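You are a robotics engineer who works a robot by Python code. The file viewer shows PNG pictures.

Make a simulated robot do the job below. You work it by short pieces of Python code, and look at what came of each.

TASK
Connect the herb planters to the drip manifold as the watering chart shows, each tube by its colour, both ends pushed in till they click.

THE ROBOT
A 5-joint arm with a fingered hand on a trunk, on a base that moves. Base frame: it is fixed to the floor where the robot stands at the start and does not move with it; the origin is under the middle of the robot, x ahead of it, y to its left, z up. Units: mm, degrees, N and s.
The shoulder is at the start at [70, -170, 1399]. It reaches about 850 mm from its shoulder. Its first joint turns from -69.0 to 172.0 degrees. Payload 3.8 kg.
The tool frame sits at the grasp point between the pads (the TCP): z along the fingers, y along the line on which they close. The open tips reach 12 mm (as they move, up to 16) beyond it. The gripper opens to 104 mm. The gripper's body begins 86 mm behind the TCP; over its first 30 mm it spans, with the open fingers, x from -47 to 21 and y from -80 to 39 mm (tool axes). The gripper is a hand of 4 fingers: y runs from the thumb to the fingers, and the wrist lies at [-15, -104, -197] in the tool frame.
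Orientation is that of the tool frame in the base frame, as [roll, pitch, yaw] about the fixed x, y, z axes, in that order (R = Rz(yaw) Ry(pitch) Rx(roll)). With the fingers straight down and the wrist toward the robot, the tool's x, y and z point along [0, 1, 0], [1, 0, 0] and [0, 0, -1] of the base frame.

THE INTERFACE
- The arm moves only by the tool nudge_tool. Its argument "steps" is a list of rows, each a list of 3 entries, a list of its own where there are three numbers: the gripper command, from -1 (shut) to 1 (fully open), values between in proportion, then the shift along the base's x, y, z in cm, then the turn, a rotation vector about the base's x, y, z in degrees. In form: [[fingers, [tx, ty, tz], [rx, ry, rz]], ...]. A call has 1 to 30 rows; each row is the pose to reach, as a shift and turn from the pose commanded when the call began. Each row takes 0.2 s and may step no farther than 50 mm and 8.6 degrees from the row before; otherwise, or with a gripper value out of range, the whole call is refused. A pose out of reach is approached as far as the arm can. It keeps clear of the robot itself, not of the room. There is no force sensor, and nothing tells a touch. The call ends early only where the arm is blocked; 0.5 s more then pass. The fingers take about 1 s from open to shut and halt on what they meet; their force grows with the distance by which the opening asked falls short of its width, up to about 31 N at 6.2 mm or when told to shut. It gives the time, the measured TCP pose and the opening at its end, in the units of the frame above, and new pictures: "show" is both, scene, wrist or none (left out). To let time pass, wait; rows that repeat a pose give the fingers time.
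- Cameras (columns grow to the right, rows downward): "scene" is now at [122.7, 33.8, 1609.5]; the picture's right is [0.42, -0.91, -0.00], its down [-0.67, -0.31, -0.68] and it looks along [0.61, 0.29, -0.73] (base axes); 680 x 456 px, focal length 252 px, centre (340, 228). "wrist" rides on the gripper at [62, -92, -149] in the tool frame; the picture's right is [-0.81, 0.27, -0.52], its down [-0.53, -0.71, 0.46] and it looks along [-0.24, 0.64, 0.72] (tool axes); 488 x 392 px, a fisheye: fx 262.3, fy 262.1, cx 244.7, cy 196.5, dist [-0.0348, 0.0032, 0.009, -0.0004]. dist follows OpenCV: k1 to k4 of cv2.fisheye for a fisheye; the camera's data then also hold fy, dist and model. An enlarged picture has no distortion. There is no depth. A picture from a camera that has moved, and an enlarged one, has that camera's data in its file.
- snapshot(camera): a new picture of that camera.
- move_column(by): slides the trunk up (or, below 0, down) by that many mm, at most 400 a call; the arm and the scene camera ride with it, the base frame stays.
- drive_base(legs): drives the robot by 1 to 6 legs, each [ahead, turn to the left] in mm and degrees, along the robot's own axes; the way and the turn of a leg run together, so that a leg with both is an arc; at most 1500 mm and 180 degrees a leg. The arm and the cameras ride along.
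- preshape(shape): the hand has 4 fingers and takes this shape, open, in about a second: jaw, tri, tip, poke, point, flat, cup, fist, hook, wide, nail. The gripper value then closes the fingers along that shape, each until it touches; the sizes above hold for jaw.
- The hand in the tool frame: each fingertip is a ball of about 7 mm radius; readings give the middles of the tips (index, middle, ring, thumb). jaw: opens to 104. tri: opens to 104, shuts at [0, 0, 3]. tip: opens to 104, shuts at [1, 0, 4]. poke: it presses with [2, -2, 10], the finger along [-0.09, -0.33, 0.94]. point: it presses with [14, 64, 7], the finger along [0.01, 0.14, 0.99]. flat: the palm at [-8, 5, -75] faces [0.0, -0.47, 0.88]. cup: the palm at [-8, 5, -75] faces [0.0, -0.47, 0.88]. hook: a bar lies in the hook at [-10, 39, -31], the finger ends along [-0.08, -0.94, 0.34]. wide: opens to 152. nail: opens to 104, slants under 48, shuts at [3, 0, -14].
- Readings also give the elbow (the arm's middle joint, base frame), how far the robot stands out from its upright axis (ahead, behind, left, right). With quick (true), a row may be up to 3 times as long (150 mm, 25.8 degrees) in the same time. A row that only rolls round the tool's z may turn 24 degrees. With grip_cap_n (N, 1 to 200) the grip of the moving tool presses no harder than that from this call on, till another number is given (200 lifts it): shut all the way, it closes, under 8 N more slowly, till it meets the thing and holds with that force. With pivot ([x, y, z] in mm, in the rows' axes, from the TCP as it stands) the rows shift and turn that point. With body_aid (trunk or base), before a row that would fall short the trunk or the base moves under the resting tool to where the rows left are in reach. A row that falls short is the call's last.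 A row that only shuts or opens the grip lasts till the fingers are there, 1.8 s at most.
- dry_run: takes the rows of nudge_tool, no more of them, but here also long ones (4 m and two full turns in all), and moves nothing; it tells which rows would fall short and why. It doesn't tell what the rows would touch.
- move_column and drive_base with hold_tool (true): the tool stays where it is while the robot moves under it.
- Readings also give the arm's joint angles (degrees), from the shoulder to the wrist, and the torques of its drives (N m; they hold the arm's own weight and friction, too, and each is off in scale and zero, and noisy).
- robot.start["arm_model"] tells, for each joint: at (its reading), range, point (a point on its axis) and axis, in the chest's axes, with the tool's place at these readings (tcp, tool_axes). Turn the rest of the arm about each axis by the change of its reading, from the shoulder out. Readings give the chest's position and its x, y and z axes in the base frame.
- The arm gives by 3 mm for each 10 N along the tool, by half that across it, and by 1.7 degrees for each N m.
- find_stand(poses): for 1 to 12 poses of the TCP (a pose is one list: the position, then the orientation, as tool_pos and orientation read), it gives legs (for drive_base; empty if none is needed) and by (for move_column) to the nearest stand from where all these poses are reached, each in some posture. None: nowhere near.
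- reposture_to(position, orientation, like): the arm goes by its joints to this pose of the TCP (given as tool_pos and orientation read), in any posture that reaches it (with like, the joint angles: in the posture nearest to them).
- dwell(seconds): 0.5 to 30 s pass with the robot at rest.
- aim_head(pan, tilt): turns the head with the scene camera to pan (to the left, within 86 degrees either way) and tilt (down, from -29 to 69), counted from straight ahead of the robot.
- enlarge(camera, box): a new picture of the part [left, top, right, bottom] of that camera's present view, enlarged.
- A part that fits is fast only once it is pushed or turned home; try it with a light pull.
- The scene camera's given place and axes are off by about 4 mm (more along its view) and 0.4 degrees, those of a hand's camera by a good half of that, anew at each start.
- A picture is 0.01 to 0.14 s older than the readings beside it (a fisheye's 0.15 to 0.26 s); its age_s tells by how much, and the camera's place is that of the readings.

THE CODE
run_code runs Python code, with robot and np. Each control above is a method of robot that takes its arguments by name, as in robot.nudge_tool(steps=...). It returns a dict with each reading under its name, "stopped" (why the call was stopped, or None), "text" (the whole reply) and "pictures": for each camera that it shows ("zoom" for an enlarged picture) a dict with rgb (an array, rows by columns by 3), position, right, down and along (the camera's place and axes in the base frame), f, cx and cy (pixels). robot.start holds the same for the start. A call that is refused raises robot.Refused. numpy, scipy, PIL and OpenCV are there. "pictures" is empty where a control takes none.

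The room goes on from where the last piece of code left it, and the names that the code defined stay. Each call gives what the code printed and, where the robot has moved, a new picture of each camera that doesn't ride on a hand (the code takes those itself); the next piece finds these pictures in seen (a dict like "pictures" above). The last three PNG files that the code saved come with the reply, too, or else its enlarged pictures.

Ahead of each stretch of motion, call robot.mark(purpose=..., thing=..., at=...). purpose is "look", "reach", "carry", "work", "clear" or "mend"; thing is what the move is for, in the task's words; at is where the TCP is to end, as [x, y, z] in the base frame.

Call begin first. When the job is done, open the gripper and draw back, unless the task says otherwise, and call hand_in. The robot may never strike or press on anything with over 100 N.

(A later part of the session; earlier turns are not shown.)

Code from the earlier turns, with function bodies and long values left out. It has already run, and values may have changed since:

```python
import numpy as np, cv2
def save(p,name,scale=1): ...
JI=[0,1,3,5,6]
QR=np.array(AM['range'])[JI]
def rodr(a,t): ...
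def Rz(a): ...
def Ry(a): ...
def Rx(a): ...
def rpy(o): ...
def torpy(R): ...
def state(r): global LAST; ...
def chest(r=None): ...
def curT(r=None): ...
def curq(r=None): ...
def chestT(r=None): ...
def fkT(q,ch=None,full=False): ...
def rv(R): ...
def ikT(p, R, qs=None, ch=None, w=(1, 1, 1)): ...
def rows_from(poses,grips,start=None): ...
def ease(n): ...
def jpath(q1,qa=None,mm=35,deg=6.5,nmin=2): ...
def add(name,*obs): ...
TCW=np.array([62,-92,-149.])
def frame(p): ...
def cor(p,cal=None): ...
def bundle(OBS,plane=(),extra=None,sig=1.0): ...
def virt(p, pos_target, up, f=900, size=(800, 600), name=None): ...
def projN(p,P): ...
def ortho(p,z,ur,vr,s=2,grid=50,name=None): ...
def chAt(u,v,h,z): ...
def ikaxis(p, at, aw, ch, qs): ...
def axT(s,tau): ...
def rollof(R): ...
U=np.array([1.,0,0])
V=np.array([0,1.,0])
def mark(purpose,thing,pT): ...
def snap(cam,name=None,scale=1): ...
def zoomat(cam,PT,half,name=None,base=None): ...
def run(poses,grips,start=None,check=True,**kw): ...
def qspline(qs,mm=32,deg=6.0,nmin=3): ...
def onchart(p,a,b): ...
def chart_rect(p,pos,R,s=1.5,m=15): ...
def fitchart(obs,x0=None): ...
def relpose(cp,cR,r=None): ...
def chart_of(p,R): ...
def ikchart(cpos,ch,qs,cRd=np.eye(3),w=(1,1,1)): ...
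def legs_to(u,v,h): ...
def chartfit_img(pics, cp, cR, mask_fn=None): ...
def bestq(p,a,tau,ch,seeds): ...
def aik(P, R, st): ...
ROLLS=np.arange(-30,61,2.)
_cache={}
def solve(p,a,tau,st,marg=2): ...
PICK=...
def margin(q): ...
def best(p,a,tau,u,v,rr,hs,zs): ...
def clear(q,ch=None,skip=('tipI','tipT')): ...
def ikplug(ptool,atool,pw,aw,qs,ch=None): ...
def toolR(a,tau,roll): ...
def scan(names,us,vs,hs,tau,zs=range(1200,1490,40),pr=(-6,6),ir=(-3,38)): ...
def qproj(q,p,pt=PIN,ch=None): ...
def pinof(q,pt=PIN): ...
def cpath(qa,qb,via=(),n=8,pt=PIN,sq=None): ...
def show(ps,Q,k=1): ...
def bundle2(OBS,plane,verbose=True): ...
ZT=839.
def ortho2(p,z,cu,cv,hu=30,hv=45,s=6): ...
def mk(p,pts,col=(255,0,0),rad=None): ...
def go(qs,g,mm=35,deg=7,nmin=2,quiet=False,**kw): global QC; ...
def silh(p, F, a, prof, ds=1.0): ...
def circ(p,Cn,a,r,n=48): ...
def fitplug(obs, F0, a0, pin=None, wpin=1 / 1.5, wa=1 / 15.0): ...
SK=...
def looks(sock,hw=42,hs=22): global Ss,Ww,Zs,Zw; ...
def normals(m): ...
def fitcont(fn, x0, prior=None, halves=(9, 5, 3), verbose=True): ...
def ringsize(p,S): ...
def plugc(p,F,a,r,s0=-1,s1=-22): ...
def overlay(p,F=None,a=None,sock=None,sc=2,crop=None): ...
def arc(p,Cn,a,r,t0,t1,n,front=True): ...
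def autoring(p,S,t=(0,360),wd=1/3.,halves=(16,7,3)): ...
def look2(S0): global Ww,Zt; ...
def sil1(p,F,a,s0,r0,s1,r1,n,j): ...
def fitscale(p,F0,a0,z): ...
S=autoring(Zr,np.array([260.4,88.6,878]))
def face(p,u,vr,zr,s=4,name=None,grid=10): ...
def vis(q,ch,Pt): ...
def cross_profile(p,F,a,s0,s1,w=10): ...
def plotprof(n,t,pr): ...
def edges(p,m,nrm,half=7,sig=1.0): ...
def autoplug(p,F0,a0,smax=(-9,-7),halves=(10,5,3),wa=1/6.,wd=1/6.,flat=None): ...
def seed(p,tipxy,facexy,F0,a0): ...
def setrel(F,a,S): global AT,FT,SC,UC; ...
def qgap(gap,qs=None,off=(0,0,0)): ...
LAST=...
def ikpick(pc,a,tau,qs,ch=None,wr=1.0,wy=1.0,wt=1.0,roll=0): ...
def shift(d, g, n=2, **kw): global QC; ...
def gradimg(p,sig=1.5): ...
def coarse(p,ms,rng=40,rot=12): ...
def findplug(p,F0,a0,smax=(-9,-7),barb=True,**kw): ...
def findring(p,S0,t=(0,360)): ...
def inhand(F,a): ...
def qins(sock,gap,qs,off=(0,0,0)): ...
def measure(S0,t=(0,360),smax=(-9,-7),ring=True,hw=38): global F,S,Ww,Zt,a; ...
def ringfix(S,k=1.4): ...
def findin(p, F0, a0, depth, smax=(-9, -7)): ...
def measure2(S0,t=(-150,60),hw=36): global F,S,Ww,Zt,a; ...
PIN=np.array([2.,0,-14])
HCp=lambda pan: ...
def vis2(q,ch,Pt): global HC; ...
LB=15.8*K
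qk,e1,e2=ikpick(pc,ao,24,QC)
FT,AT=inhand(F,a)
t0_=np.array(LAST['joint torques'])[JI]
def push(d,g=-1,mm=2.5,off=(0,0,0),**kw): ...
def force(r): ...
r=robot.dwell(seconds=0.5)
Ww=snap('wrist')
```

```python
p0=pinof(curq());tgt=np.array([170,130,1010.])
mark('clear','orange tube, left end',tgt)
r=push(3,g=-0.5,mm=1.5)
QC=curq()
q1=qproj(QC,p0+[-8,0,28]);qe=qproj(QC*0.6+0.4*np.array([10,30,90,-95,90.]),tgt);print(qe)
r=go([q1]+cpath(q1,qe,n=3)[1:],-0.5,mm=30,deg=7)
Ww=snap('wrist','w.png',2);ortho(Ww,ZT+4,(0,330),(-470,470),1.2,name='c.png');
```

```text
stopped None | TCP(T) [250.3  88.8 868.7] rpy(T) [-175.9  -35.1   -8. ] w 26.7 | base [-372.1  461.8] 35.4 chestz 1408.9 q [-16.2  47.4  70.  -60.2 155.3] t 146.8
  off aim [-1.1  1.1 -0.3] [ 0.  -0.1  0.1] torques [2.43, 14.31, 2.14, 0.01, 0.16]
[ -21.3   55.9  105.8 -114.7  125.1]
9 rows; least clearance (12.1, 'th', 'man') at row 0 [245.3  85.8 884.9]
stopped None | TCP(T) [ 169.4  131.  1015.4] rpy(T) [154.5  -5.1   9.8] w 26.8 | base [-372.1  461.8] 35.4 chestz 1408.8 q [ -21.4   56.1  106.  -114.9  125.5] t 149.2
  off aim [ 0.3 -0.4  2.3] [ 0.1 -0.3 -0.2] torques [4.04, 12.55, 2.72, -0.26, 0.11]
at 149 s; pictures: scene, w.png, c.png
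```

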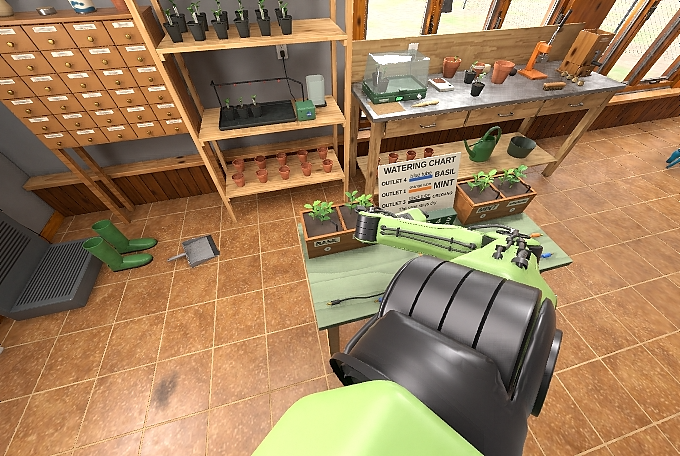

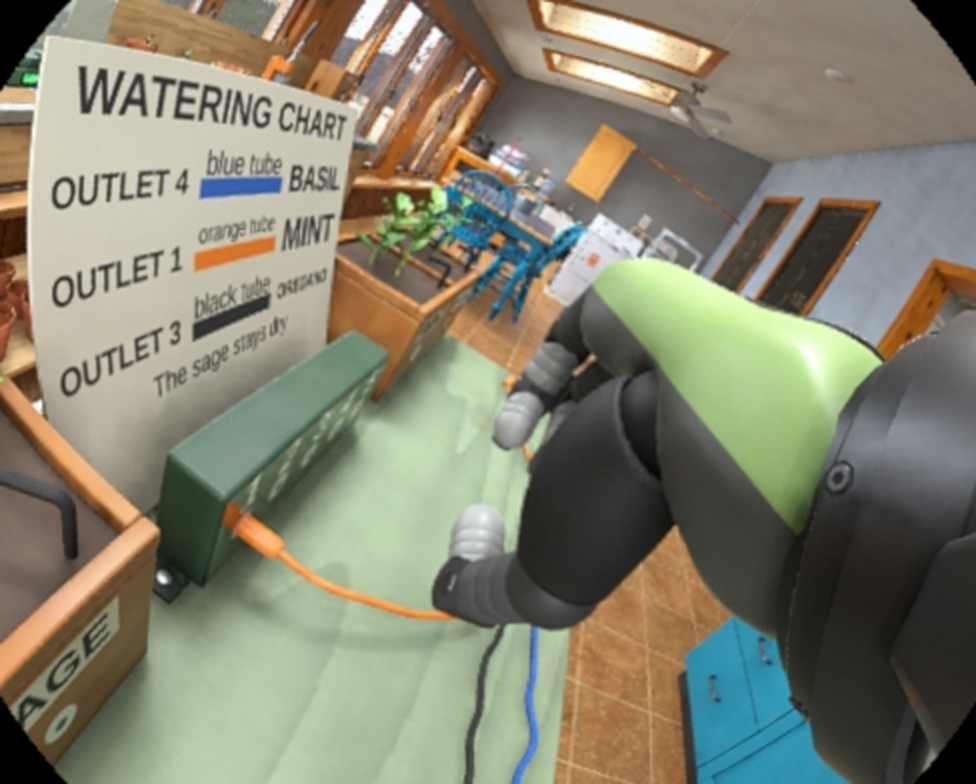

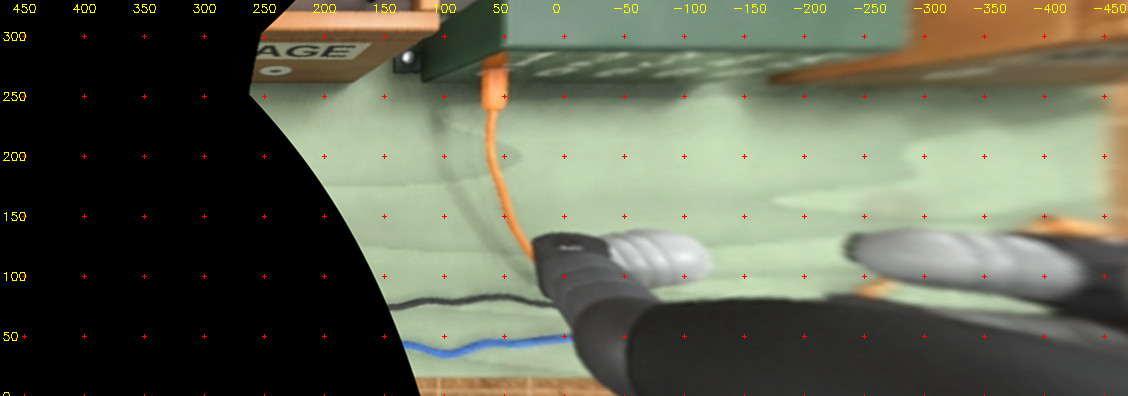

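```python
def solve(pc,a,tau,st,marg=2):
    key=(tuple(np.round(a,3)),tau)
    if key not in _cache: _cache[key]=np.array([toolR(a,tau,r_) for r_ in ROLLS])
    Rs=_cache[key];q,e=aik(pc-Rs@PIN,Rs,st);out=[]
    for i in np.where(e[:-1]*e[1:]<0)[0]:
        t=e[i]/(e[i]-e[i+1]);qi=q[i]+t*(q[i+1]-q[i])
        if abs(q[i,4]-q[i+1,4])<90 and np.all(qi>QR[:,0]+[marg,marg,18,marg,marg]) and np.all(qi<QR[:,1]-marg): out.append((ROLLS[i]+2*t,qi))
    return out
PICK.update(oR=([138,-415,849],Rz(-8)@-V),kR=([71,-229,849],-V),bR=([51,-380,849],-V))
for tau in (25,35):
    print('tau',tau)
    scan(('oR','kR','bR'),(-400,-350,-300,-250),(-300,-200,-100,0),range(-20,61,1),tau,zs=range(1320,1490,40),pr=(-4,5),ir=(-10,40))
```

```text
tau 25
-400 -300 oR -- | oR h29..60(33) z1400 m35 | kR -- | kR h10..60(29) z1440 m41 | bR h27..27(27) z1440 m7 | bR h53..60(53) z1320 m19
-400 -200 oR -- | oR h15..60(30) z1440 m40 | kR h28..28(28) z1400 m2 | kR h-6..60(27) z1440 m45 | bR h23..23(23) z1440 m9 | bR h42..60(43) z1360 m26
-400 -100 oR h17..20(18) z1320 m3 | oR h0..60(26) z1440 m45 | kR -- | kR h-20..60(20) z1400 m46 | bR h18..21(18) z1440 m6 | bR h29..60(33) z1400 m35
-400 0 oR -- | oR h-16..60(16) z1400 m45 | kR h21..22(21) z1440 m11 | kR h-19..53(20) z1360 m46 | bR -- | bR h15..60(30) z1440 m40
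-350 -300 oR -- | oR h31..60(33) z1400 m33 | kR h30..33(33) z1440 m6 | kR h11..60(27) z1440 m40 | bR h27..27(27) z1480 m13 | bR h56..60(56) z1320 m14
-350 -200 oR h18..18(18) z1400 m6 | oR h16..60(29) z1440 m38 | kR h28..30(30) z1480 m7 | kR h-6..60(23) z1440 m45 | bR -- | bR h45..60(46) z1360 m21
-350 -100 oR h15..17(16) z1360 m3 | oR h0..60(24) z1440 m43 | kR h24..24(24) z1440 m2 | kR h-20..60(19) z1440 m50 | bR h16..19(17) z1480 m9 | bR h32..60(34) z1400 m32
-350 0 oR -- | oR h-18..60(20) z1440 m48 | kR h19..22(21) z1480 m10 | kR h-20..57(17) z1400 m50 | bR -- | bR h17..60(29) z1440 m38
-300 -300 oR h20..20(20) z1440 m8 | oR h34..60(37) z1400 m27 | kR h29..35(30) z1440 m7 | kR h12..60(26) z1440 m38 | bR h26..28(28) z1480 m7 | bR h60..60(60) z1320 m8
-300 -200 oR -- | oR h18..60(28) z1440 m37 | kR h28..30(28) z1480 m11 | kR h-7..60(21) z1440 m44 | bR -- | bR h49..60(49) z1320 m16
-300 -100 oR h11..13(13) z1440 m8 | oR h0..60(23) z1440 m42 | kR h24..25(25) z1480 m8 | kR h-20..57(18) z1480 m48 | bR h14..16(16) z1480 m8 | bR h35..60(37) z1400 m27
-300 0 oR -- | oR h-20..58(17) z1440 m46 | kR h19..19(19) z1480 m11 | kR h-20..56(15) z1440 m51 | bR -- | bR h18..60(28) z1440 m36
-250 -300 oR h20..20(20) z1480 m13 | oR h39..60(40) z1360 m22 | kR h31..37(33) z1480 m13 | kR h13..60(25) z1440 m37 | bR h27..29(29) z1480 m4 | bR --
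-250 -200 oR h16..16(16) z1480 m3 | oR h20..60(27) z1400 m35 | kR h29..32(32) z1480 m6 | kR h-8..55(19) z1440 m42 | bR h22..22(22) z1480 m6 | bR h54..60(54) z1320 m9
-250 -100 oR h10..13(12) z1480 m9 | oR h0..58(22) z1440 m40 | kR h24..25(25) z1480 m5 | kR h-20..49(13) z1440 m47 | bR h15..15(15) z1480 m7 | bR h39..60(41) z1360 m21
-250 0 oR -- | oR h-20..50(16) z1440 m46 | kR -- | kR h-20..47(10) z1440 m54 | bR -- | bR h21..60(27) z1400 m35
tau 35
-400 -300 oR -- | oR h38..60(38) z1320 m22 | kR -- | kR h17..60(22) z1360 m38 | bR -- | bR --
-400 -200 oR -- | oR h22..60(24) z1360 m36 | kR -- | kR h0..57(19) z1400 m43 | bR h30..31(31) z1440 m8 | bR h51..60(51) z1320 m10
-400 -100 oR h26..27(27) z1320 m3 | oR h6..60(20) z1360 m42 | kR h34..34(34) z1440 m0 | kR h-19..54(16) z1400 m48 | bR h26..29(26) z1440 m12 | bR h38..60(38) z1320 m22
-400 0 oR -- | oR h-13..55(17) z1400 m47 | kR h29..30(29) z1440 m13 | kR h-20..59(17) z1360 m49 | bR h20..24(20) z1400 m6 | bR h23..60(24) z1360 m36
-350 -300 oR -- | oR h41..60(41) z1320 m16 | kR h37..37(37) z1400 m2 | kR h18..60(21) z1360 m37 | bR -- | bR --
-350 -200 oR h26..26(26) z1400 m5 | oR h24..60(26) z1360 m31 | kR h35..36(36) z1440 m4 | kR h-1..53(17) z1400 m42 | bR h30..30(30) z1480 m13 | bR h55..57(55) z1320 m3
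-350 -100 oR h23..24(24) z1360 m3 | oR h6..56(19) z1400 m40 | kR h33..33(33) z1480 m10 | kR h-20..47(13) z1400 m47 | bR h23..28(25) z1480 m17 | bR h41..60(41) z1320 m16
-350 0 oR h19..21(21) z1360 m2 | oR h-15..47(14) z1400 m45 | kR h27..29(29) z1480 m8 | kR h-20..53(8) z1360 m52 | bR h17..22(19) z1440 m9 | bR h25..60(25) z1320 m30
-300 -300 oR -- | oR h45..51(45) z1320 m8 | kR h38..40(38) z1440 m7 | kR h20..49(22) z1360 m34 | bR h33..35(33) z1480 m7 | bR --
-300 -200 oR h24..25(24) z1440 m9 | oR h27..50(27) z1320 m28 | kR h36..37(36) z1480 m11 | kR h-1..60(15) z1400 m41 | bR h29..29(29) z1480 m7 | bR --
-300 -100 oR h19..21(21) z1440 m8 | oR h6..60(17) z1400 m39 | kR h32..32(32) z1480 m8 | kR h-20..60(11) z1400 m46 | bR h24..24(24) z1480 m11 | bR h46..51(46) z1320 m7
-300 0 oR h14..19(17) z1400 m7 | oR h-18..60(12) z1400 m44 | kR h27..27(27) z1480 m10 | kR h-20..60(7) z1400 m52 | bR h16..21(18) z1480 m12 | bR h28..50(28) z1320 m27
-250 -300 oR -- | oR -- | kR h39..42(41) z1480 m12 | kR h23..60(26) z1360 m25 | bR h34..36(36) z1480 m4 | bR --
-250 -200 oR h24..24(24) z1480 m1 | oR h32..60(32) z1320 m18 | kR h36..38(38) z1480 m5 | kR h-2..60(14) z1400 m40 | bR h29..29(29) z1480 m5 | bR --
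-250 -100 oR h18..20(19) z1440 m8 | oR h7..60(16) z1400 m38 | kR h31..32(32) z1480 m4 | kR h-20..60(8) z1400 m46 | bR -- | bR --
-250 0 oR h12..18(15) z1440 m9 | oR h-20..60(10) z1400 m44 | kR h26..26(26) z1480 m8 | kR h-20..47(4) z1400 m52 | bR h14..18(16) z1480 m13 | bR h33..60(33) z1320 m17
at 149 s; pictures: none, as the robot has not moved
```

```python
QC=curq();best_=None
Pt=np.array([65,-130,845.])
for d7 in (0,-30,-20,20,30,45):
  for d6 in (0,20,40):
    q=QC+[0,0,0,d6,d7];P,R=fkT(q);pt=R.T@(Pt-P)-TCW
    x,y,z=pt@np.array([-0.81,0.27,-0.52]),pt@np.array([-0.53,-0.71,0.46]),pt@np.array([-0.24,0.64,0.72])
    th=np.arctan2(np.hypot(x,y),z);print(d7,d6,np.round(np.array([244.7,196.5])+262*th*np.array([x,y])/np.hypot(x,y)),P,clear(q))
```

```text
0 0 [267. 264.] [ 169.   130.9 1014.5] (84.2, 'cam', 'plantsL')
0 20 [356. 259.] [222.8 182.3 993.4] (52.6, 'idx', 'plantsL')
0 40 [441. 259.] [261.9 248.9 988.6] (4.0, 'idx', 'plantsL')
-30 0 [226. 280.] [ 149.7  128.8 1010.3] (86.4, 'cam', 'plantsL')
-30 20 [309. 318.] [205.2 176.3 986.5] (42.0, 'idx2', 'plantsL')
-30 40 [387. 356.] [247.1 240.1 978.7] (2.0, 'idx2', 'plantsL')
-20 0 [241. 277.] [ 156.3  130.1 1010.7] (81.7, 'cam', 'plantsL')
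-20 20 [328. 301.] [211.1 179.  987.9] (44.6, 'idx2', 'plantsL')
-20 40 [409. 326.] [251.9 244.  981.3] (2.5, 'idx2', 'plantsL')
20 0 [287. 243.] [ 179.9  129.4 1022. ] (97.1, 'th', 'plantsL')
20 20 [370. 211.] [ 233.2  182.1 1001.7] (52.8, 'th', 'plantsL')
20 40 [451. 186.] [271.3 249.7 998. ] (3.9, 'idx', 'plantsL')
30 0 [294. 231.] [ 184.3  127.9 1026.8] (91.2, 'th', 'plantsL')
30 20 [371. 185.] [ 237.5  180.8 1006.6] (46.7, 'th', 'plantsL')
30 40 [449. 149.] [ 275.5  248.5 1003.1] (4.4, 'idx', 'plantsL')
45 0 [301. 210.] [ 189.2  124.7 1034.9] (85.0, 'th', 'plantsL')
45 20 [365. 148.] [ 242.5  177.3 1014.6] (39.3, 'th', 'plantsL')
45 40 [434.  94.] [ 280.7  244.8 1010.9] (5.9, 'idx', 'plantsL')
at 149 s; pictures: none, as the robot has not moved
```

```python
def wpix(P,R,Pt):
    pt=R.T@(Pt-P)-TCW;x,y,z=pt@np.array([-0.81,0.27,-0.52]),pt@np.array([-0.53,-0.71,0.46]),pt@np.array([-0.24,0.64,0.72])
    th=np.arctan2(np.hypot(x,y),z);return np.array([244.7,196.5])+262*th*np.array([x,y])/np.hypot(x,y)
def free(px): return (20<px[0]<215 and 60<px[1]<370) or (px[0]<370 and 325<px[1]<385 and px[0]>100)
qkL,e1,e2=ikpick(np.array([75.5,397,880.]),V,33,np.array([-35,30,104,-26,71.]));print(qkL,e2)
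rng=np.random.default_rng(0);out=[]
for i in range(30000):
    q=QC+rng.normal(0,1,5)*[15,12,15,25,30]
    if np.any(q<QR[:,0]+1) or np.any(q>QR[:,1]-1): continue
    P,R=fkT(q)
    if P[2]>900 and all(free(wpix(P,R,np.array(t,float))) for t in ([70,-60,845],[70,-230,845])):
        out.append((np.abs(q-QC).max()+np.abs(q-qkL).max()+0.3*np.linalg.norm(q-QC),q,P))
out.sort(key=lambda x:x[0])
for o in out[:6]: print(round(o[0]),o[1],o[2],clear(o[1]))
```

```text
[-37.   33.5 103.6 -17.5  80.4] [-2.4 -1.9 -0.3]
103 [ -22.5   68.3   97.9 -102.3  122.5] [ 255.3   81.3 1075.7] (67.8, 'th2', 'plantsL')
104 [-24.6  68.5 107.8 -99.8 117. ] [ 250.1  142.4 1069.4] (46.6, 'th', 'plantsL')
104 [-23.3  68.9 110.6 -99.  117. ] [ 258.1  167.  1080.1] (44.6, 'th', 'plantsL')
105 [ -24.1   69.   108.7 -102.9  114.6] [ 245.6  140.6 1079.3] (53.6, 'th', 'plantsL')
105 [-21.7  69.7 115.  -97.2 118.6] [ 268.5  205.6 1097.8] (50.8, 'th', 'plantsL')
105 [-21.   71.9 101.5 -95.6 128.4] [ 300.4  124.  1106.9] (48.4, 'th', 'plantsL')
at 149 s; pictures: none, as the robot has not moved
```

```python
def reach(pc,a,tau,seedq,via,g0=-0.5,h=12,**kw):
    global QC,qk
    qk,e1,e2=ikpick(pc,a,tau,np.array(seedq,float),**kw);print('pick',qk,e2,clear(qk))
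    qp,_,e2=ikpick(pc+[0,0,h],a,tau,qk,**kw);qa,_,_=ikpick(pc+[0,0,h+30],a,tau,qp,**kw)
    QC=curq();path=cpath(QC,qa,via=via,n=6)[1:]+[qp]
    return path
pc=np.array([75.7,397.5,848.]);mark('reach','black tube, left end',pc)
path=reach(pc,V,32,[-35,30,104,-26,71],[[120,290,960]],wr=2)
ps,Q=qspline([QC]+path,mm=42,deg=8);show(ps,Q)
r=go(path,-0.52,mm=42,deg=8,grip_cap_n=5)
r=robot.dwell(seconds=0.5);state(r);print(r['fingertips'])
Ww=snap('wrist','w.png',2);Zt=zoomat('wrist',pc+6*V,40,None,Ww);F,a=findplug(Zt,np.array([75.7,413.5,847]),V,smax=(-8,-8));inhand(F,a);save(overlay(Zt,F,a,crop=(0,80,488,420)),'a.png')
Ss=snap('scene');Zs=zoomat('scene',[90,-100,850],60,'b.png',Ss)
```

```text
pick [-33.4  28.5  98.1 -18.2  76. ] [-1.4 -4.5 -1.3] (1.4, 'th', 'table')
17 rows; least clearance (13.4, 'th', 'table') at row 16 [ 76.4 403.  847. ]
17 rows; least clearance (13.4, 'th', 'table') at row 16 [ 76.4 403.  847. ]
stopped None | TCP(T) [ 77.1 404.5 846.3] rpy(T) [178.3 -31.   86.6] w 26.7 | base [-372.1  461.8] 35.4 chestz 1408.9 q [-34.3  29.6 100.5 -19.5  77.3] t 152.9
  off aim [ 0.7  1.6 -0.7] [-0.1 -0.1 -0.1] torques [0.18, 7.47, 4.77, 0.67, 0.07]
stopped None | TCP(T) [ 77.2 404.  846.5] rpy(T) [178.5 -30.9  86.4] w 26.7 | base [-372.1  461.8] 35.4 chestz 1408.8 q [-34.4  29.7 100.6 -19.7  77.3] t 153.4
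[[2.0, 20.0, -13.9], [-8.4, -4.0, -46.4], [-25.0, -7.4, -56.5], [2.2, -20.3, -14.4]]
  median residual px 0.08 n 209
plug face [ 75.3 417.3 845.3] axis [0.006, 1.0, -0.006]
in tool [10.8 -2.9  7.7] [0.854, -0.07, 0.516] axis off pinch [-7.5 -1.4 12.1] pinch behind face 18.9
at 153 s; pictures: scene, w.png, a.png, b.png
```

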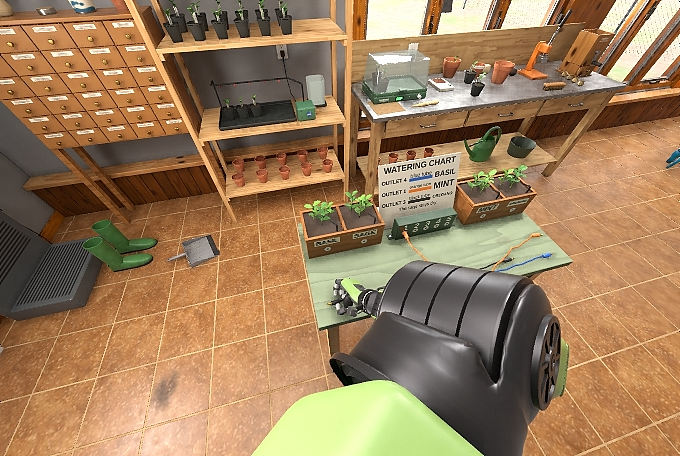

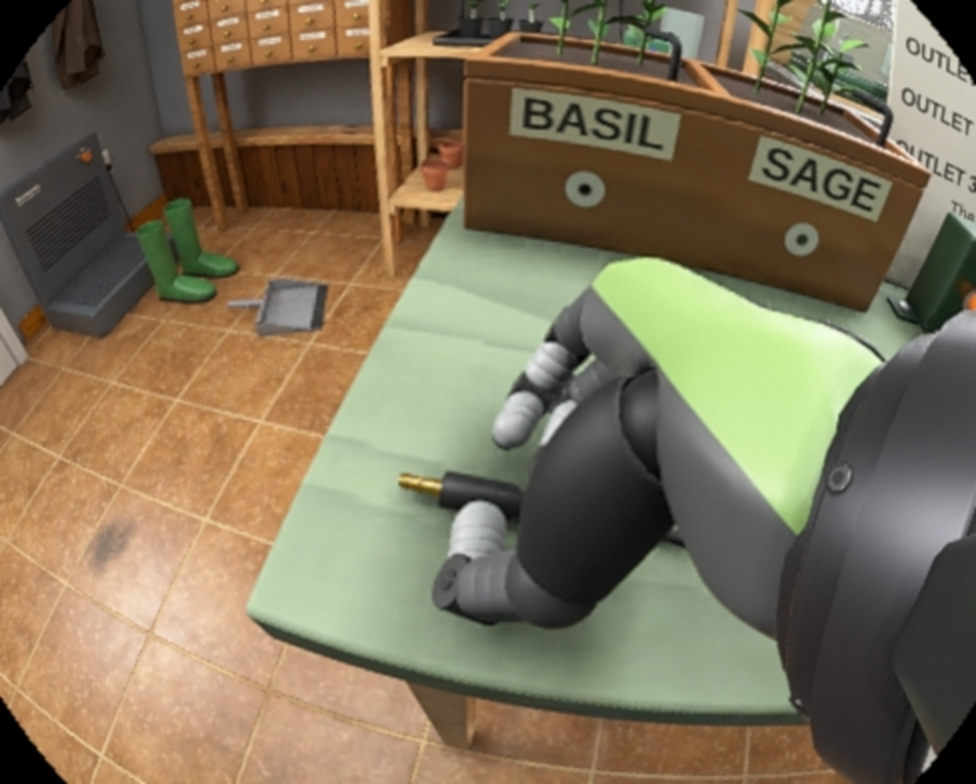

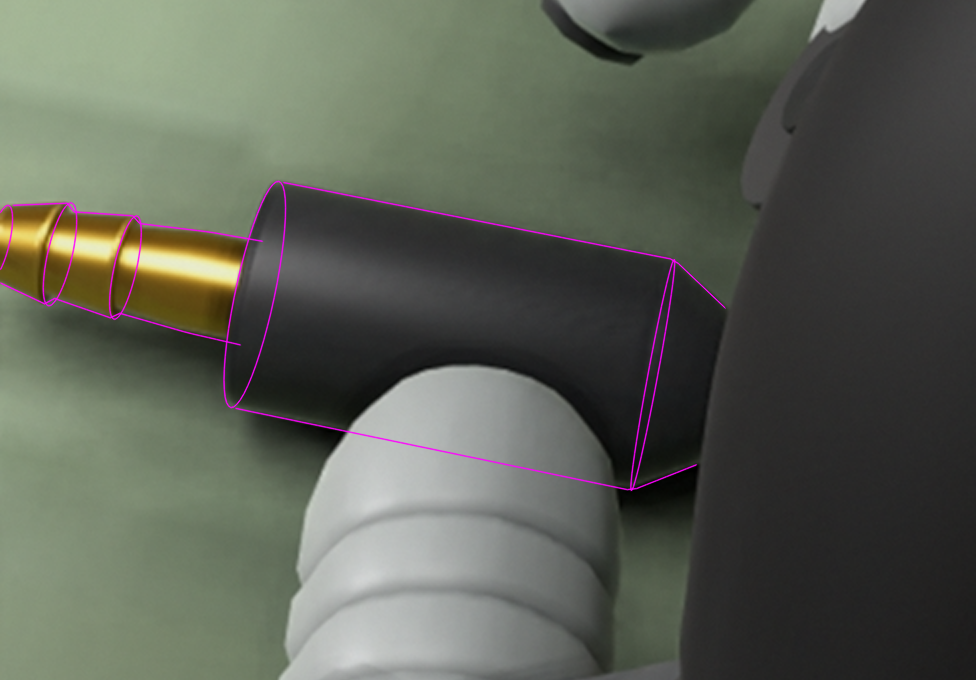

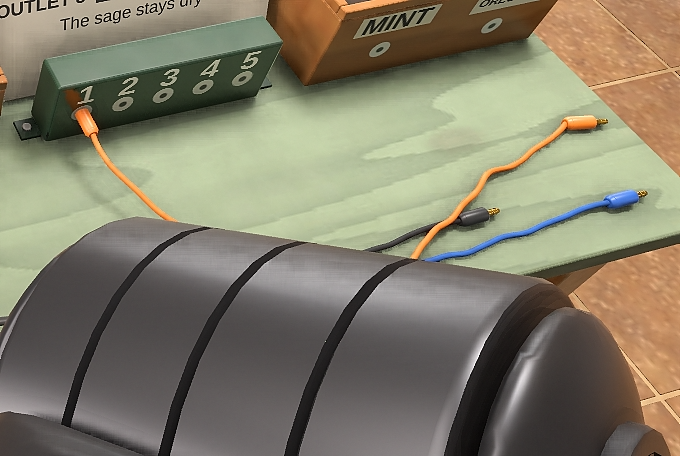

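```python
Zx=zoomat('scene',[65,-200,848],19,'a.png',Ss)
Zbas=zoomat('wrist',SK['basil'],33,None,Ww);print(findring(Zbas,SK['basil']))
ortho(Zs,ZT+4,(0,280),(-470,150),1.5,name='c.png');
```

```text
median residual px 0.04 n 93
ring [257.4 385.6 880. ]
[257.4 385.6 880. ]
at 153 s; pictures: a.png, c.png
```

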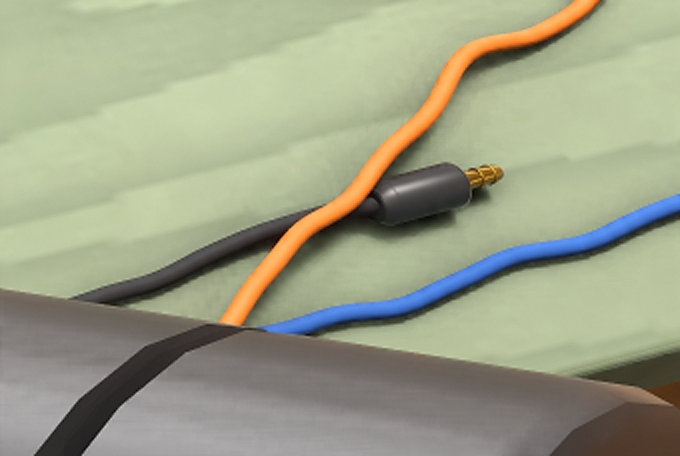

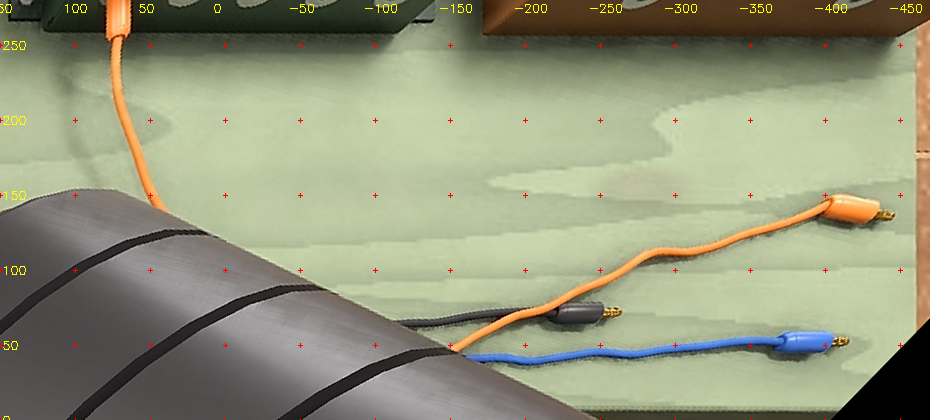

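```python
def descend(F,a,behind=16,press=1.0,g=-0.52,seat=True):
    global AT,t0_,QC
    P,R=curT();ah=a*[1,1,0]/np.linalg.norm(a[:2]);AT=R.T@ah
    pin=P+R@np.array([2.3,0,-14.3]);d=(F-behind*a)+[0,0,press]-pin;print('move',d)
    t0_=np.array(LAST['joint torques'])[JI];QC=curq()
    P,R=fkT(QC);p0=P+R@PIN;qa,e=ikplug(PIN,AT,p0+d*[1,1,0.45],R@AT,QC);qb,e2=ikplug(PIN,AT,p0+d,R@AT,qa);print('roll',rollof(fkT(qb)[1]),e,e2)
    return go([qa,qb],g,mm=5,deg=3,quiet=True)
def descend2(F,a,tau,behind=16,press=1.0,g=-0.52,**kw):
    # keeps the roll near level rather than the axis exact
    global AT,t0_,QC
    P,R=curT();ah=a*[1,1,0]/np.linalg.norm(a[:2]);AT=R.T@ah
    pin=P+R@np.array([2.3,0,-14.3]);d=(F-behind*a)+[0,0,press]-pin;print('move',d)
    t0_=np.array(LAST['joint torques'])[JI];QC=curq();p0=pinof(QC)
    qa,_,_=ikpick(p0+d*[1,1,0.45],ah,tau,QC,**kw);qb,_,e2=ikpick(p0+d,ah,tau,qa,**kw);print('residual',e2,'roll',rollof(fkT(qb)[1]))
    return go([qa,qb],g,mm=5,deg=3,quiet=True)
def plugview(smax=(-7,-6)):
    global Ww,Zt,F,a,FT,AT
    Ww=snap('wrist');Zt=zoomat('wrist',F-3*a,40,None,Ww);F,a=findplug(Zt,F,a,smax=smax);FT,AT=inhand(F,a);save(overlay(Zt,F,a,crop=(0,80,488,420)),'a.png')
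r=descend2(F,a,32,wr=2)
r=robot.nudge_tool(steps=[[-1,[0,0,0],[0,0,0]]],grip_cap_n=5);state(r);print(r['fingertips'])
r=robot.dwell(seconds=0.5);state(r);print(r['fingertips'],np.array(r['joint torques'])[JI]-t0_)
plugview()
```

```text
move [ -1.3   2.7 -13.5]
residual [-1.3 -4.8 -1.8] roll -1.399546000342813
stopped None | TCP(T) [ 75.9 412.6 831.7] rpy(T) [177.3 -30.6  86.9] w 26.5 | base [-372.1  461.8] 35.4 chestz 1410.6 q [-31.8  26.2  96.9 -18.2  73.2] t 155.5
  off aim [-0.1 -2.  15.4] [ 0.3 -0.9  0.7] torques [-3.99, 0.65, -4.19, -2.42, -0.37]
stopped None | TCP(T) [ 78.1 412.7 830.2] rpy(T) [177.1 -30.7  87.2] w 21.1 | base [-372.1  461.8] 35.4 chestz 1410.5 q [-31.3  26.1  96.4 -18.   73. ] t 156.2
[[3.9, 14.9, -17.7], [-8.5, -2.5, -57.4], [-24.7, -5.3, -62.6], [6.2, -14.7, -18.9]]
stopped None | TCP(T) [ 79.4 414.  830.6] rpy(T) [177.1 -30.6  87. ] w 18.6 | base [-372.1  461.8] 35.4 chestz 1409.0 q [-31.   26.1  96.1 -18.1  73. ] t 156.8
[[2.5, 13.7, -17.5], [-8.5, -2.5, -57.4], [-25.1, -4.8, -63.2], [6.3, -13.2, -19.0]] [-3.5 -6.  -8.7 -3.3 -0.4]
  median residual px 0.57 n 209
plug face [ 74.2 418.3 849.6] axis [0.216, 0.974, 0.063]
in tool [ 13.1  -4.7 -14.5] [0.879, 0.142, 0.455] axis off pinch [ 1.1 -6.2 -0.2] pinch behind face 8.6
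at 157 s; pictures: scene, a.png
```

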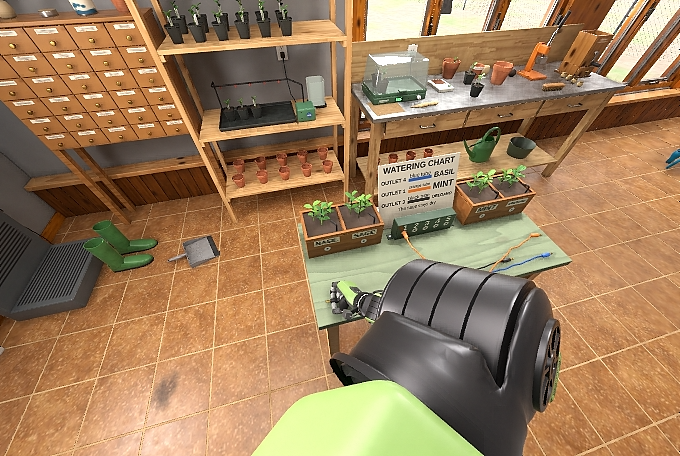

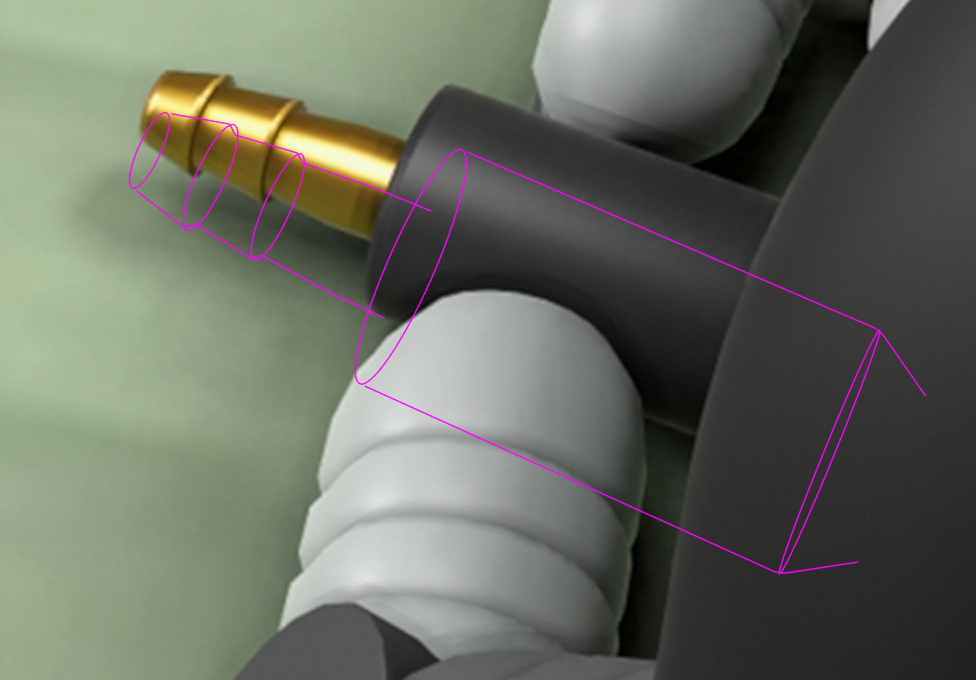

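```python
pinof.__defaults__=(PIN,);qproj.__defaults__=(PIN,None);cpath.__defaults__=((),8,PIN,None)
mark('mend','black tube, left end',[75,401,848])
q,_,e2=ikpick(np.array([75.0,401.0,853.]),V,32,QC,wr=2);print(q,e2)
qm,_,_=ikpick(pinof(QC)+[0,0,15],V,32,QC,wr=2)
r=go([qm,q],-0.52,mm=6,deg=3)
r=robot.dwell(seconds=0.5);state(r);print(r['fingertips'],np.array(r['joint torques'])[JI]-t0_)
F=np.array([75.3,417.3,845.5]);a=V.copy();plugview()
```

```text
[-33.2  28.3  99.  -19.6  76. ] [-1.5 -4.8 -1.4]
5 rows; least clearance (-10.0, 'th', 'table') at row 0 [ 73.8 415.4 822.8]
stopped None | TCP(T) [ 78.6 405.9 839.3] rpy(T) [178.4 -30.6  86.1] w 27.7 | base [-372.1  461.8] 35.4 chestz 1409.8 q [-33.3  28.4  99.  -19.4  76. ] t 158.2
  off aim [ 2.8 -0.5 -0.6] [-0.1  0.2  0.1] torques [0.74, 6.3, 4.43, 0.86, 0.03]
stopped None | TCP(T) [ 78.8 405.6 839.5] rpy(T) [178.3 -30.6  86.2] w 27.4 | base [-372.1  461.8] 35.4 chestz 1409.8 q [-33.3  28.5  99.  -19.4  76.1] t 158.7
[[2.3, 20.2, -13.2], [-8.4, -2.6, -47.3], [-24.8, -7.0, -54.3], [1.5, -20.3, -14.9]] [-0.3 -0.6  0.5 -0.1 -0.1]
  median residual px 0.07 n 209
plug face [ 79.  420.9 846.6] axis [0.051, 0.999, -0.01]
in tool [16.8 -0.8  1.7] [0.856, -0.03, 0.517] axis off pinch [-3.  -0.1  4.9] pinch behind face 20.9
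at 159 s; pictures: scene, a.png
```

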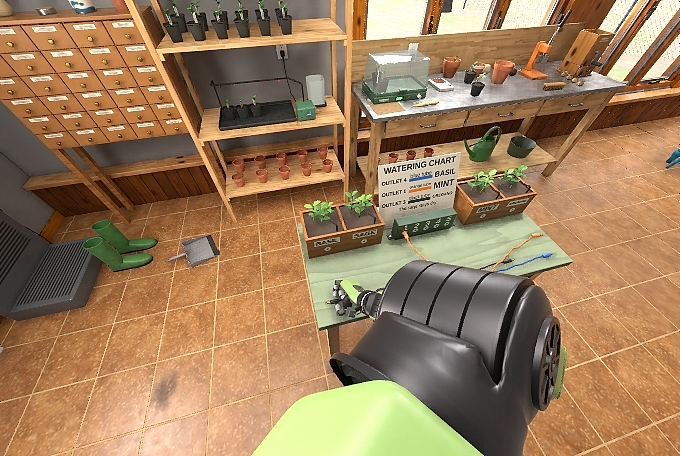

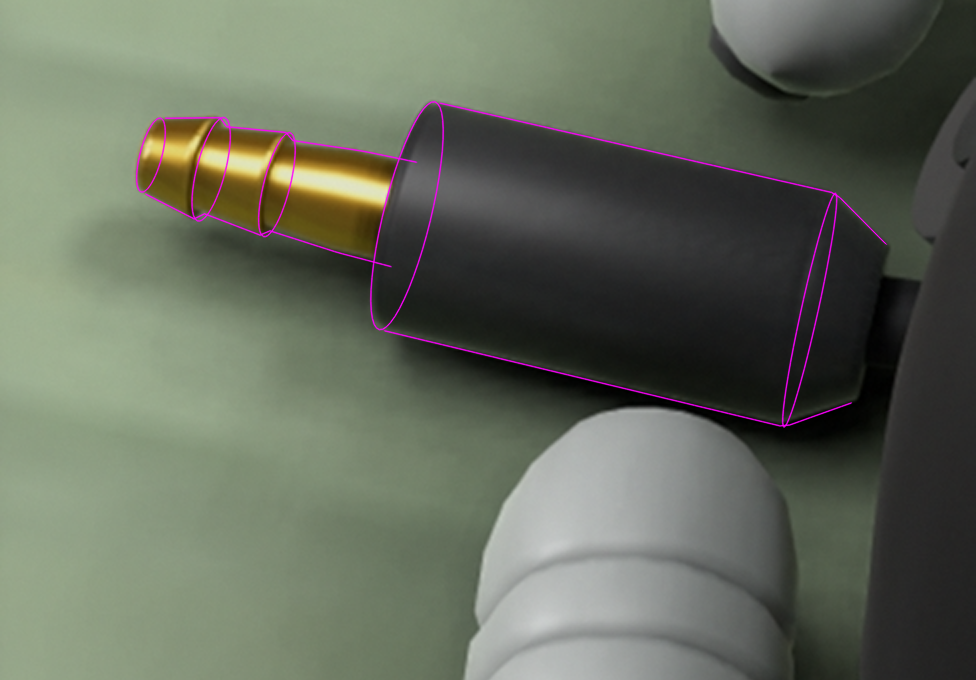

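```python
r=descend2(F,a,32,behind=16.5,wr=2)
r=robot.nudge_tool(steps=[[-1,[0,0,0],[0,0,0]]],grip_cap_n=5);state(r);print(r['fingertips'])
r=robot.dwell(seconds=0.5);state(r);print(r['fingertips'],np.array(r['joint torques'])[JI]-t0_)
plugview()
```

```text
move [ 0.2  4.1 -5.2]
residual [-0.8 -2.8 -0.7] roll -0.8637051763938522
stopped None | TCP(T) [ 78.8 410.3 834.6] rpy(T) [178.7 -31.3  85.2] w 27.5 | base [-372.1  461.8] 35.4 chestz 1409.6 q [-32.4  27.2  97.9 -19.1  75.9] t 159.3
  off aim [1.4 1.2 0.3] [ 0.  -0.2  0.3] torques [0.19, 5.96, 3.65, 0.38, 0.04]
stopped None | TCP(T) [ 77.5 409.5 835.5] rpy(T) [178.8 -31.3  85.1] w 14.5 | base [-372.1  461.8] 35.4 chestz 1409.6 q [-32.5  27.2  98.  -19.1  75.9] t 160.0
[[4.2, 12.0, -13.0], [-8.4, -2.6, -47.3], [-24.8, -7.0, -54.3], [3.7, -15.8, -14.3]]
stopped None | TCP(T) [ 78.  409.6 835.1] rpy(T) [178.8 -31.3  85.1] w 8.2 | base [-372.1  461.8] 35.4 chestz 1409.5 q [-32.4  27.2  97.9 -19.1  75.9] t 160.6
[[3.7, 9.7, -13.3], [-9.9, -3.1, -48.8], [-25.5, -6.9, -57.1], [3.3, -13.9, -15.2]] [ 0.3 -0.9 -1.1 -0.3 -0. ]
  median residual px 0.11 n 209
plug face [ 77.4 422.  845.6] axis [-0.016, 0.999, 0.029]
in tool [15.9 -1.7 -2.6] [0.865, -0.111, 0.49] axis off pinch [-1.8  2.2  3.6] pinch behind face 16.4
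at 161 s; pictures: scene, a.png
```

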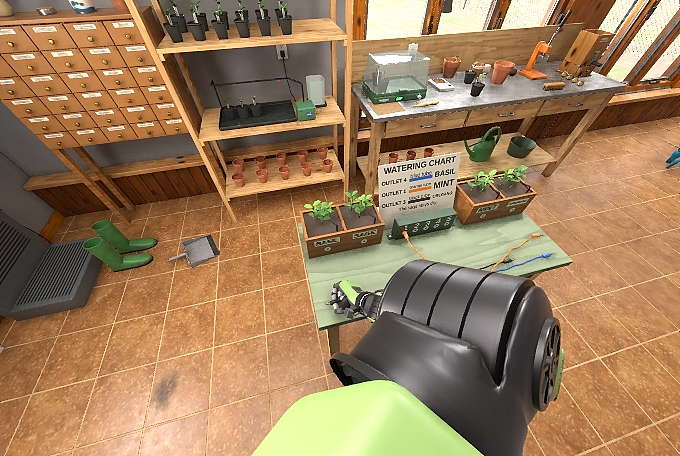

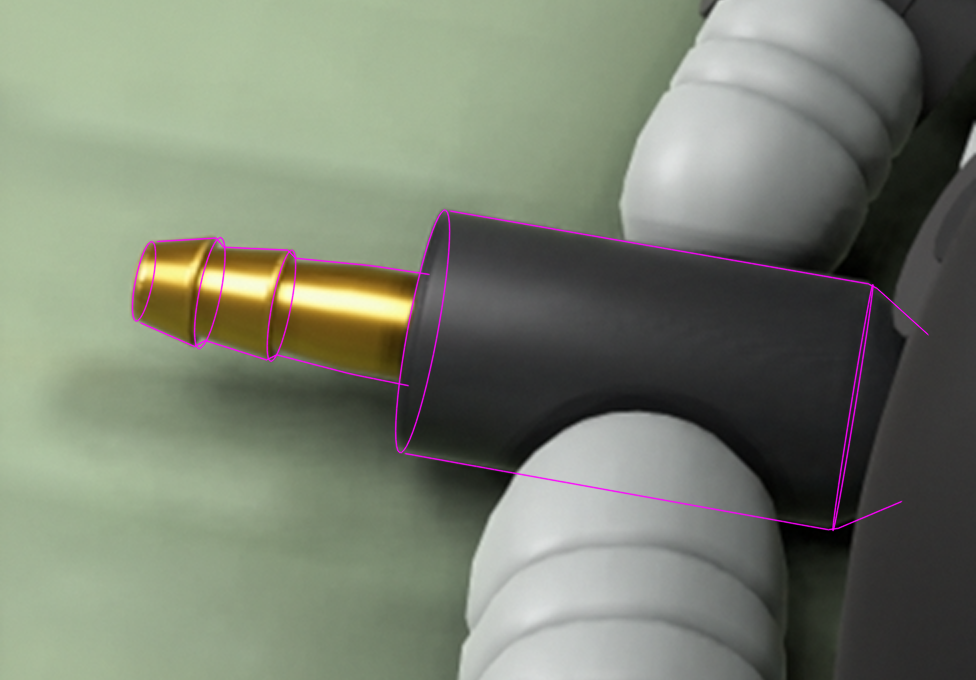

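```python
q,_,_=ikpick(pinof(QC)+[0,0,-2.5],a*[1,1,0]/np.linalg.norm(a[:2]),32,QC,wr=2)
q=qproj(QC,pinof(QC)+[0,0,-2.5])
r=go([q],-1,nmin=2,quiet=True)
r=robot.nudge_tool(steps=[[-1,[0,0,0],[0,0,0]]],grip_cap_n=11);state(r)
r=robot.dwell(seconds=0.5);state(r);print(r['fingertips'],np.array(r['joint torques'])[JI]-t0_)
plugview()
SK['o3']=np.array([260.2,0.3,879.3])
qi=qins(SK['o3'],12,np.array([-20,50,66,-60,155.]));print(qi,rollof(fkT(qi)[1]),clear(qi))
```

```text
stopped None | TCP(T) [ 78.3 410.2 834. ] rpy(T) [179.1 -31.5  84.4] w 7.7 | base [-372.1  461.8] 35.4 chestz 1408.5 q [-32.2  27.1  97.7 -19.2  76.3] t 161.2
  off aim [1.3 0.5 2.4] [ 0.3 -0.2  0.1] torques [-0.05, 5.12, 2.6, 0.02, -0.11]
stopped None | TCP(T) [ 78.5 410.4 833.7] rpy(T) [179.1 -31.5  84.4] w 7.5 | base [-372.1  461.8] 35.4 chestz 1408.4 q [-32.2  27.   97.7 -19.3  76.3] t 161.9
stopped None | TCP(T) [ 78.6 410.7 833.9] rpy(T) [179.1 -31.6  84.5] w 7.5 | base [-372.1  461.8] 35.4 chestz 1408.5 q [-32.2  27.1  97.6 -19.1  76.3] t 162.4
[[4.1, 8.8, -14.4], [-8.9, -2.3, -58.6], [-24.6, -4.4, -65.3], [4.4, -12.8, -14.1]] [-0.7 -0.4 -3.  -0.9 -0.1]
  median residual px 0.11 n 209
plug face [ 77.6 422.2 846.1] axis [0.028, 0.999, 0.022]
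in tool [16.1 -2.1 -4.4] [0.861, -0.075, 0.503] axis off pinch [-1.2  1.   2.2] pinch behind face 15.2
[-21.4  51.   61.7 -54.5 152.4] -5.3773345924207065 (31.7, 'th', 'table')
at 162 s; pictures: scene, a.png
```

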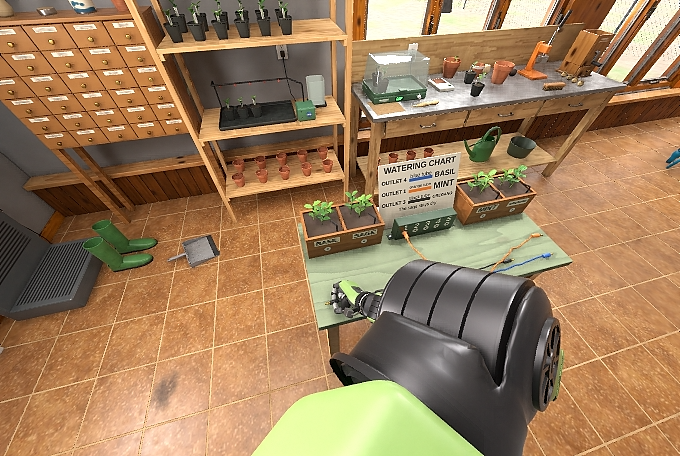

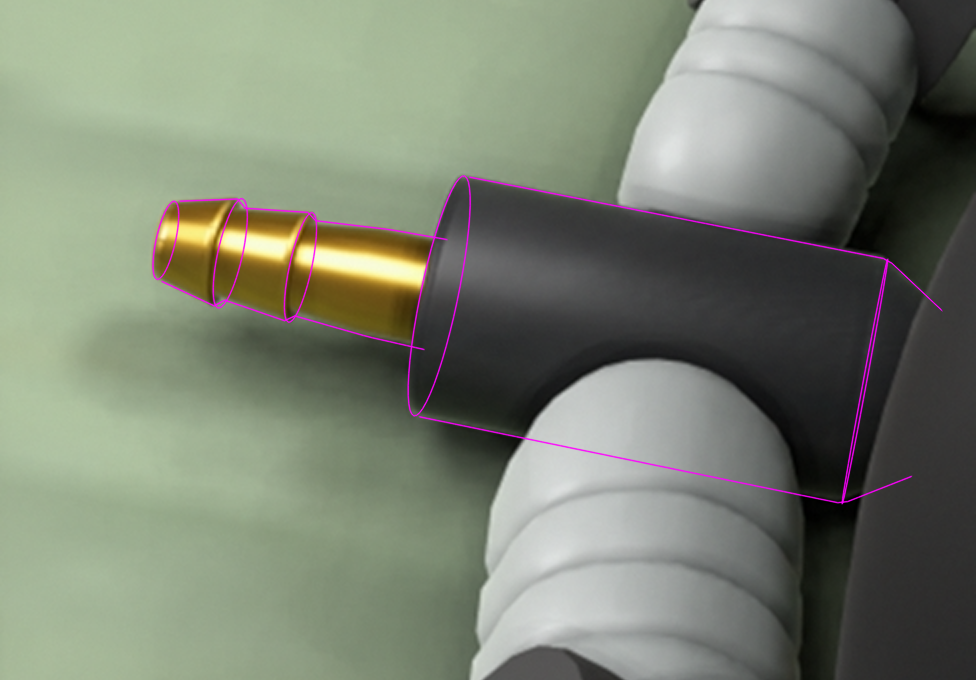

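```python
mark('carry','black tube, left end, to outlet 3',fkT(qins(SK['o3'],-LB,qi))[0])
def qat(p,yaw,qs,pitch=0):
    q,e=ikplug(PIN,AT,np.array(p,float),Rz(yaw)@Ry(-pitch)@U,qs)
    if e>0.5: print('miss',p,e)
    return q
qs=[qproj(QC,pinof(QC)+[0,-2,28])]
for p,yaw in (([115,320,925],68),([160,220,935],48),([188,130,935],30)):
    qs.append(qat(p,yaw,qs[-1],8));print(qs[-1],rollof(fkT(qs[-1])[1]))
r=go(qs,-1,mm=32,deg=7)
Ss=snap('scene');Zs=zoomat('scene',[90,-200,850],55,'b.png',Ss);Ww=snap('wrist','w.png',2);print(r['fingertips'])
```

```text
[-46.7  57.8 108.4 -26.  132.2] 15.214536406133016
miss [160, 220, 935] 7.53
[-56.8  75.5  94.5 -11.8 171.5] 28.10627314940901
miss [188, 130, 935] 18.54
[-50.5  68.9  92.9 -38.6 171.5] 10.292272171727957
23 rows; least clearance (9.5, 'th', 'table') at row 0 [ 77.8 409.9 843.5]
stopped None | TCP(T) [200.3 139.9 912. ] rpy(T) [-167.5  -33.3   18.3] w 6.3 | base [-372.1  461.8] 35.4 chestz 1410.4 q [-50.2  68.4  92.9 -38.6 171. ] t 167.3
  off aim [-0.4  1.  -1.7] [ 0.2 -0.  -0.1] torques [1.52, 10.05, 0.74, -0.26, 0.05]
[[3.9, 10.9, -12.9], [-8.9, -2.3, -58.6], [-24.6, -4.4, -65.3], [2.2, -13.7, -15.1]]
at 168 s; pictures: scene, b.png, w.png
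```

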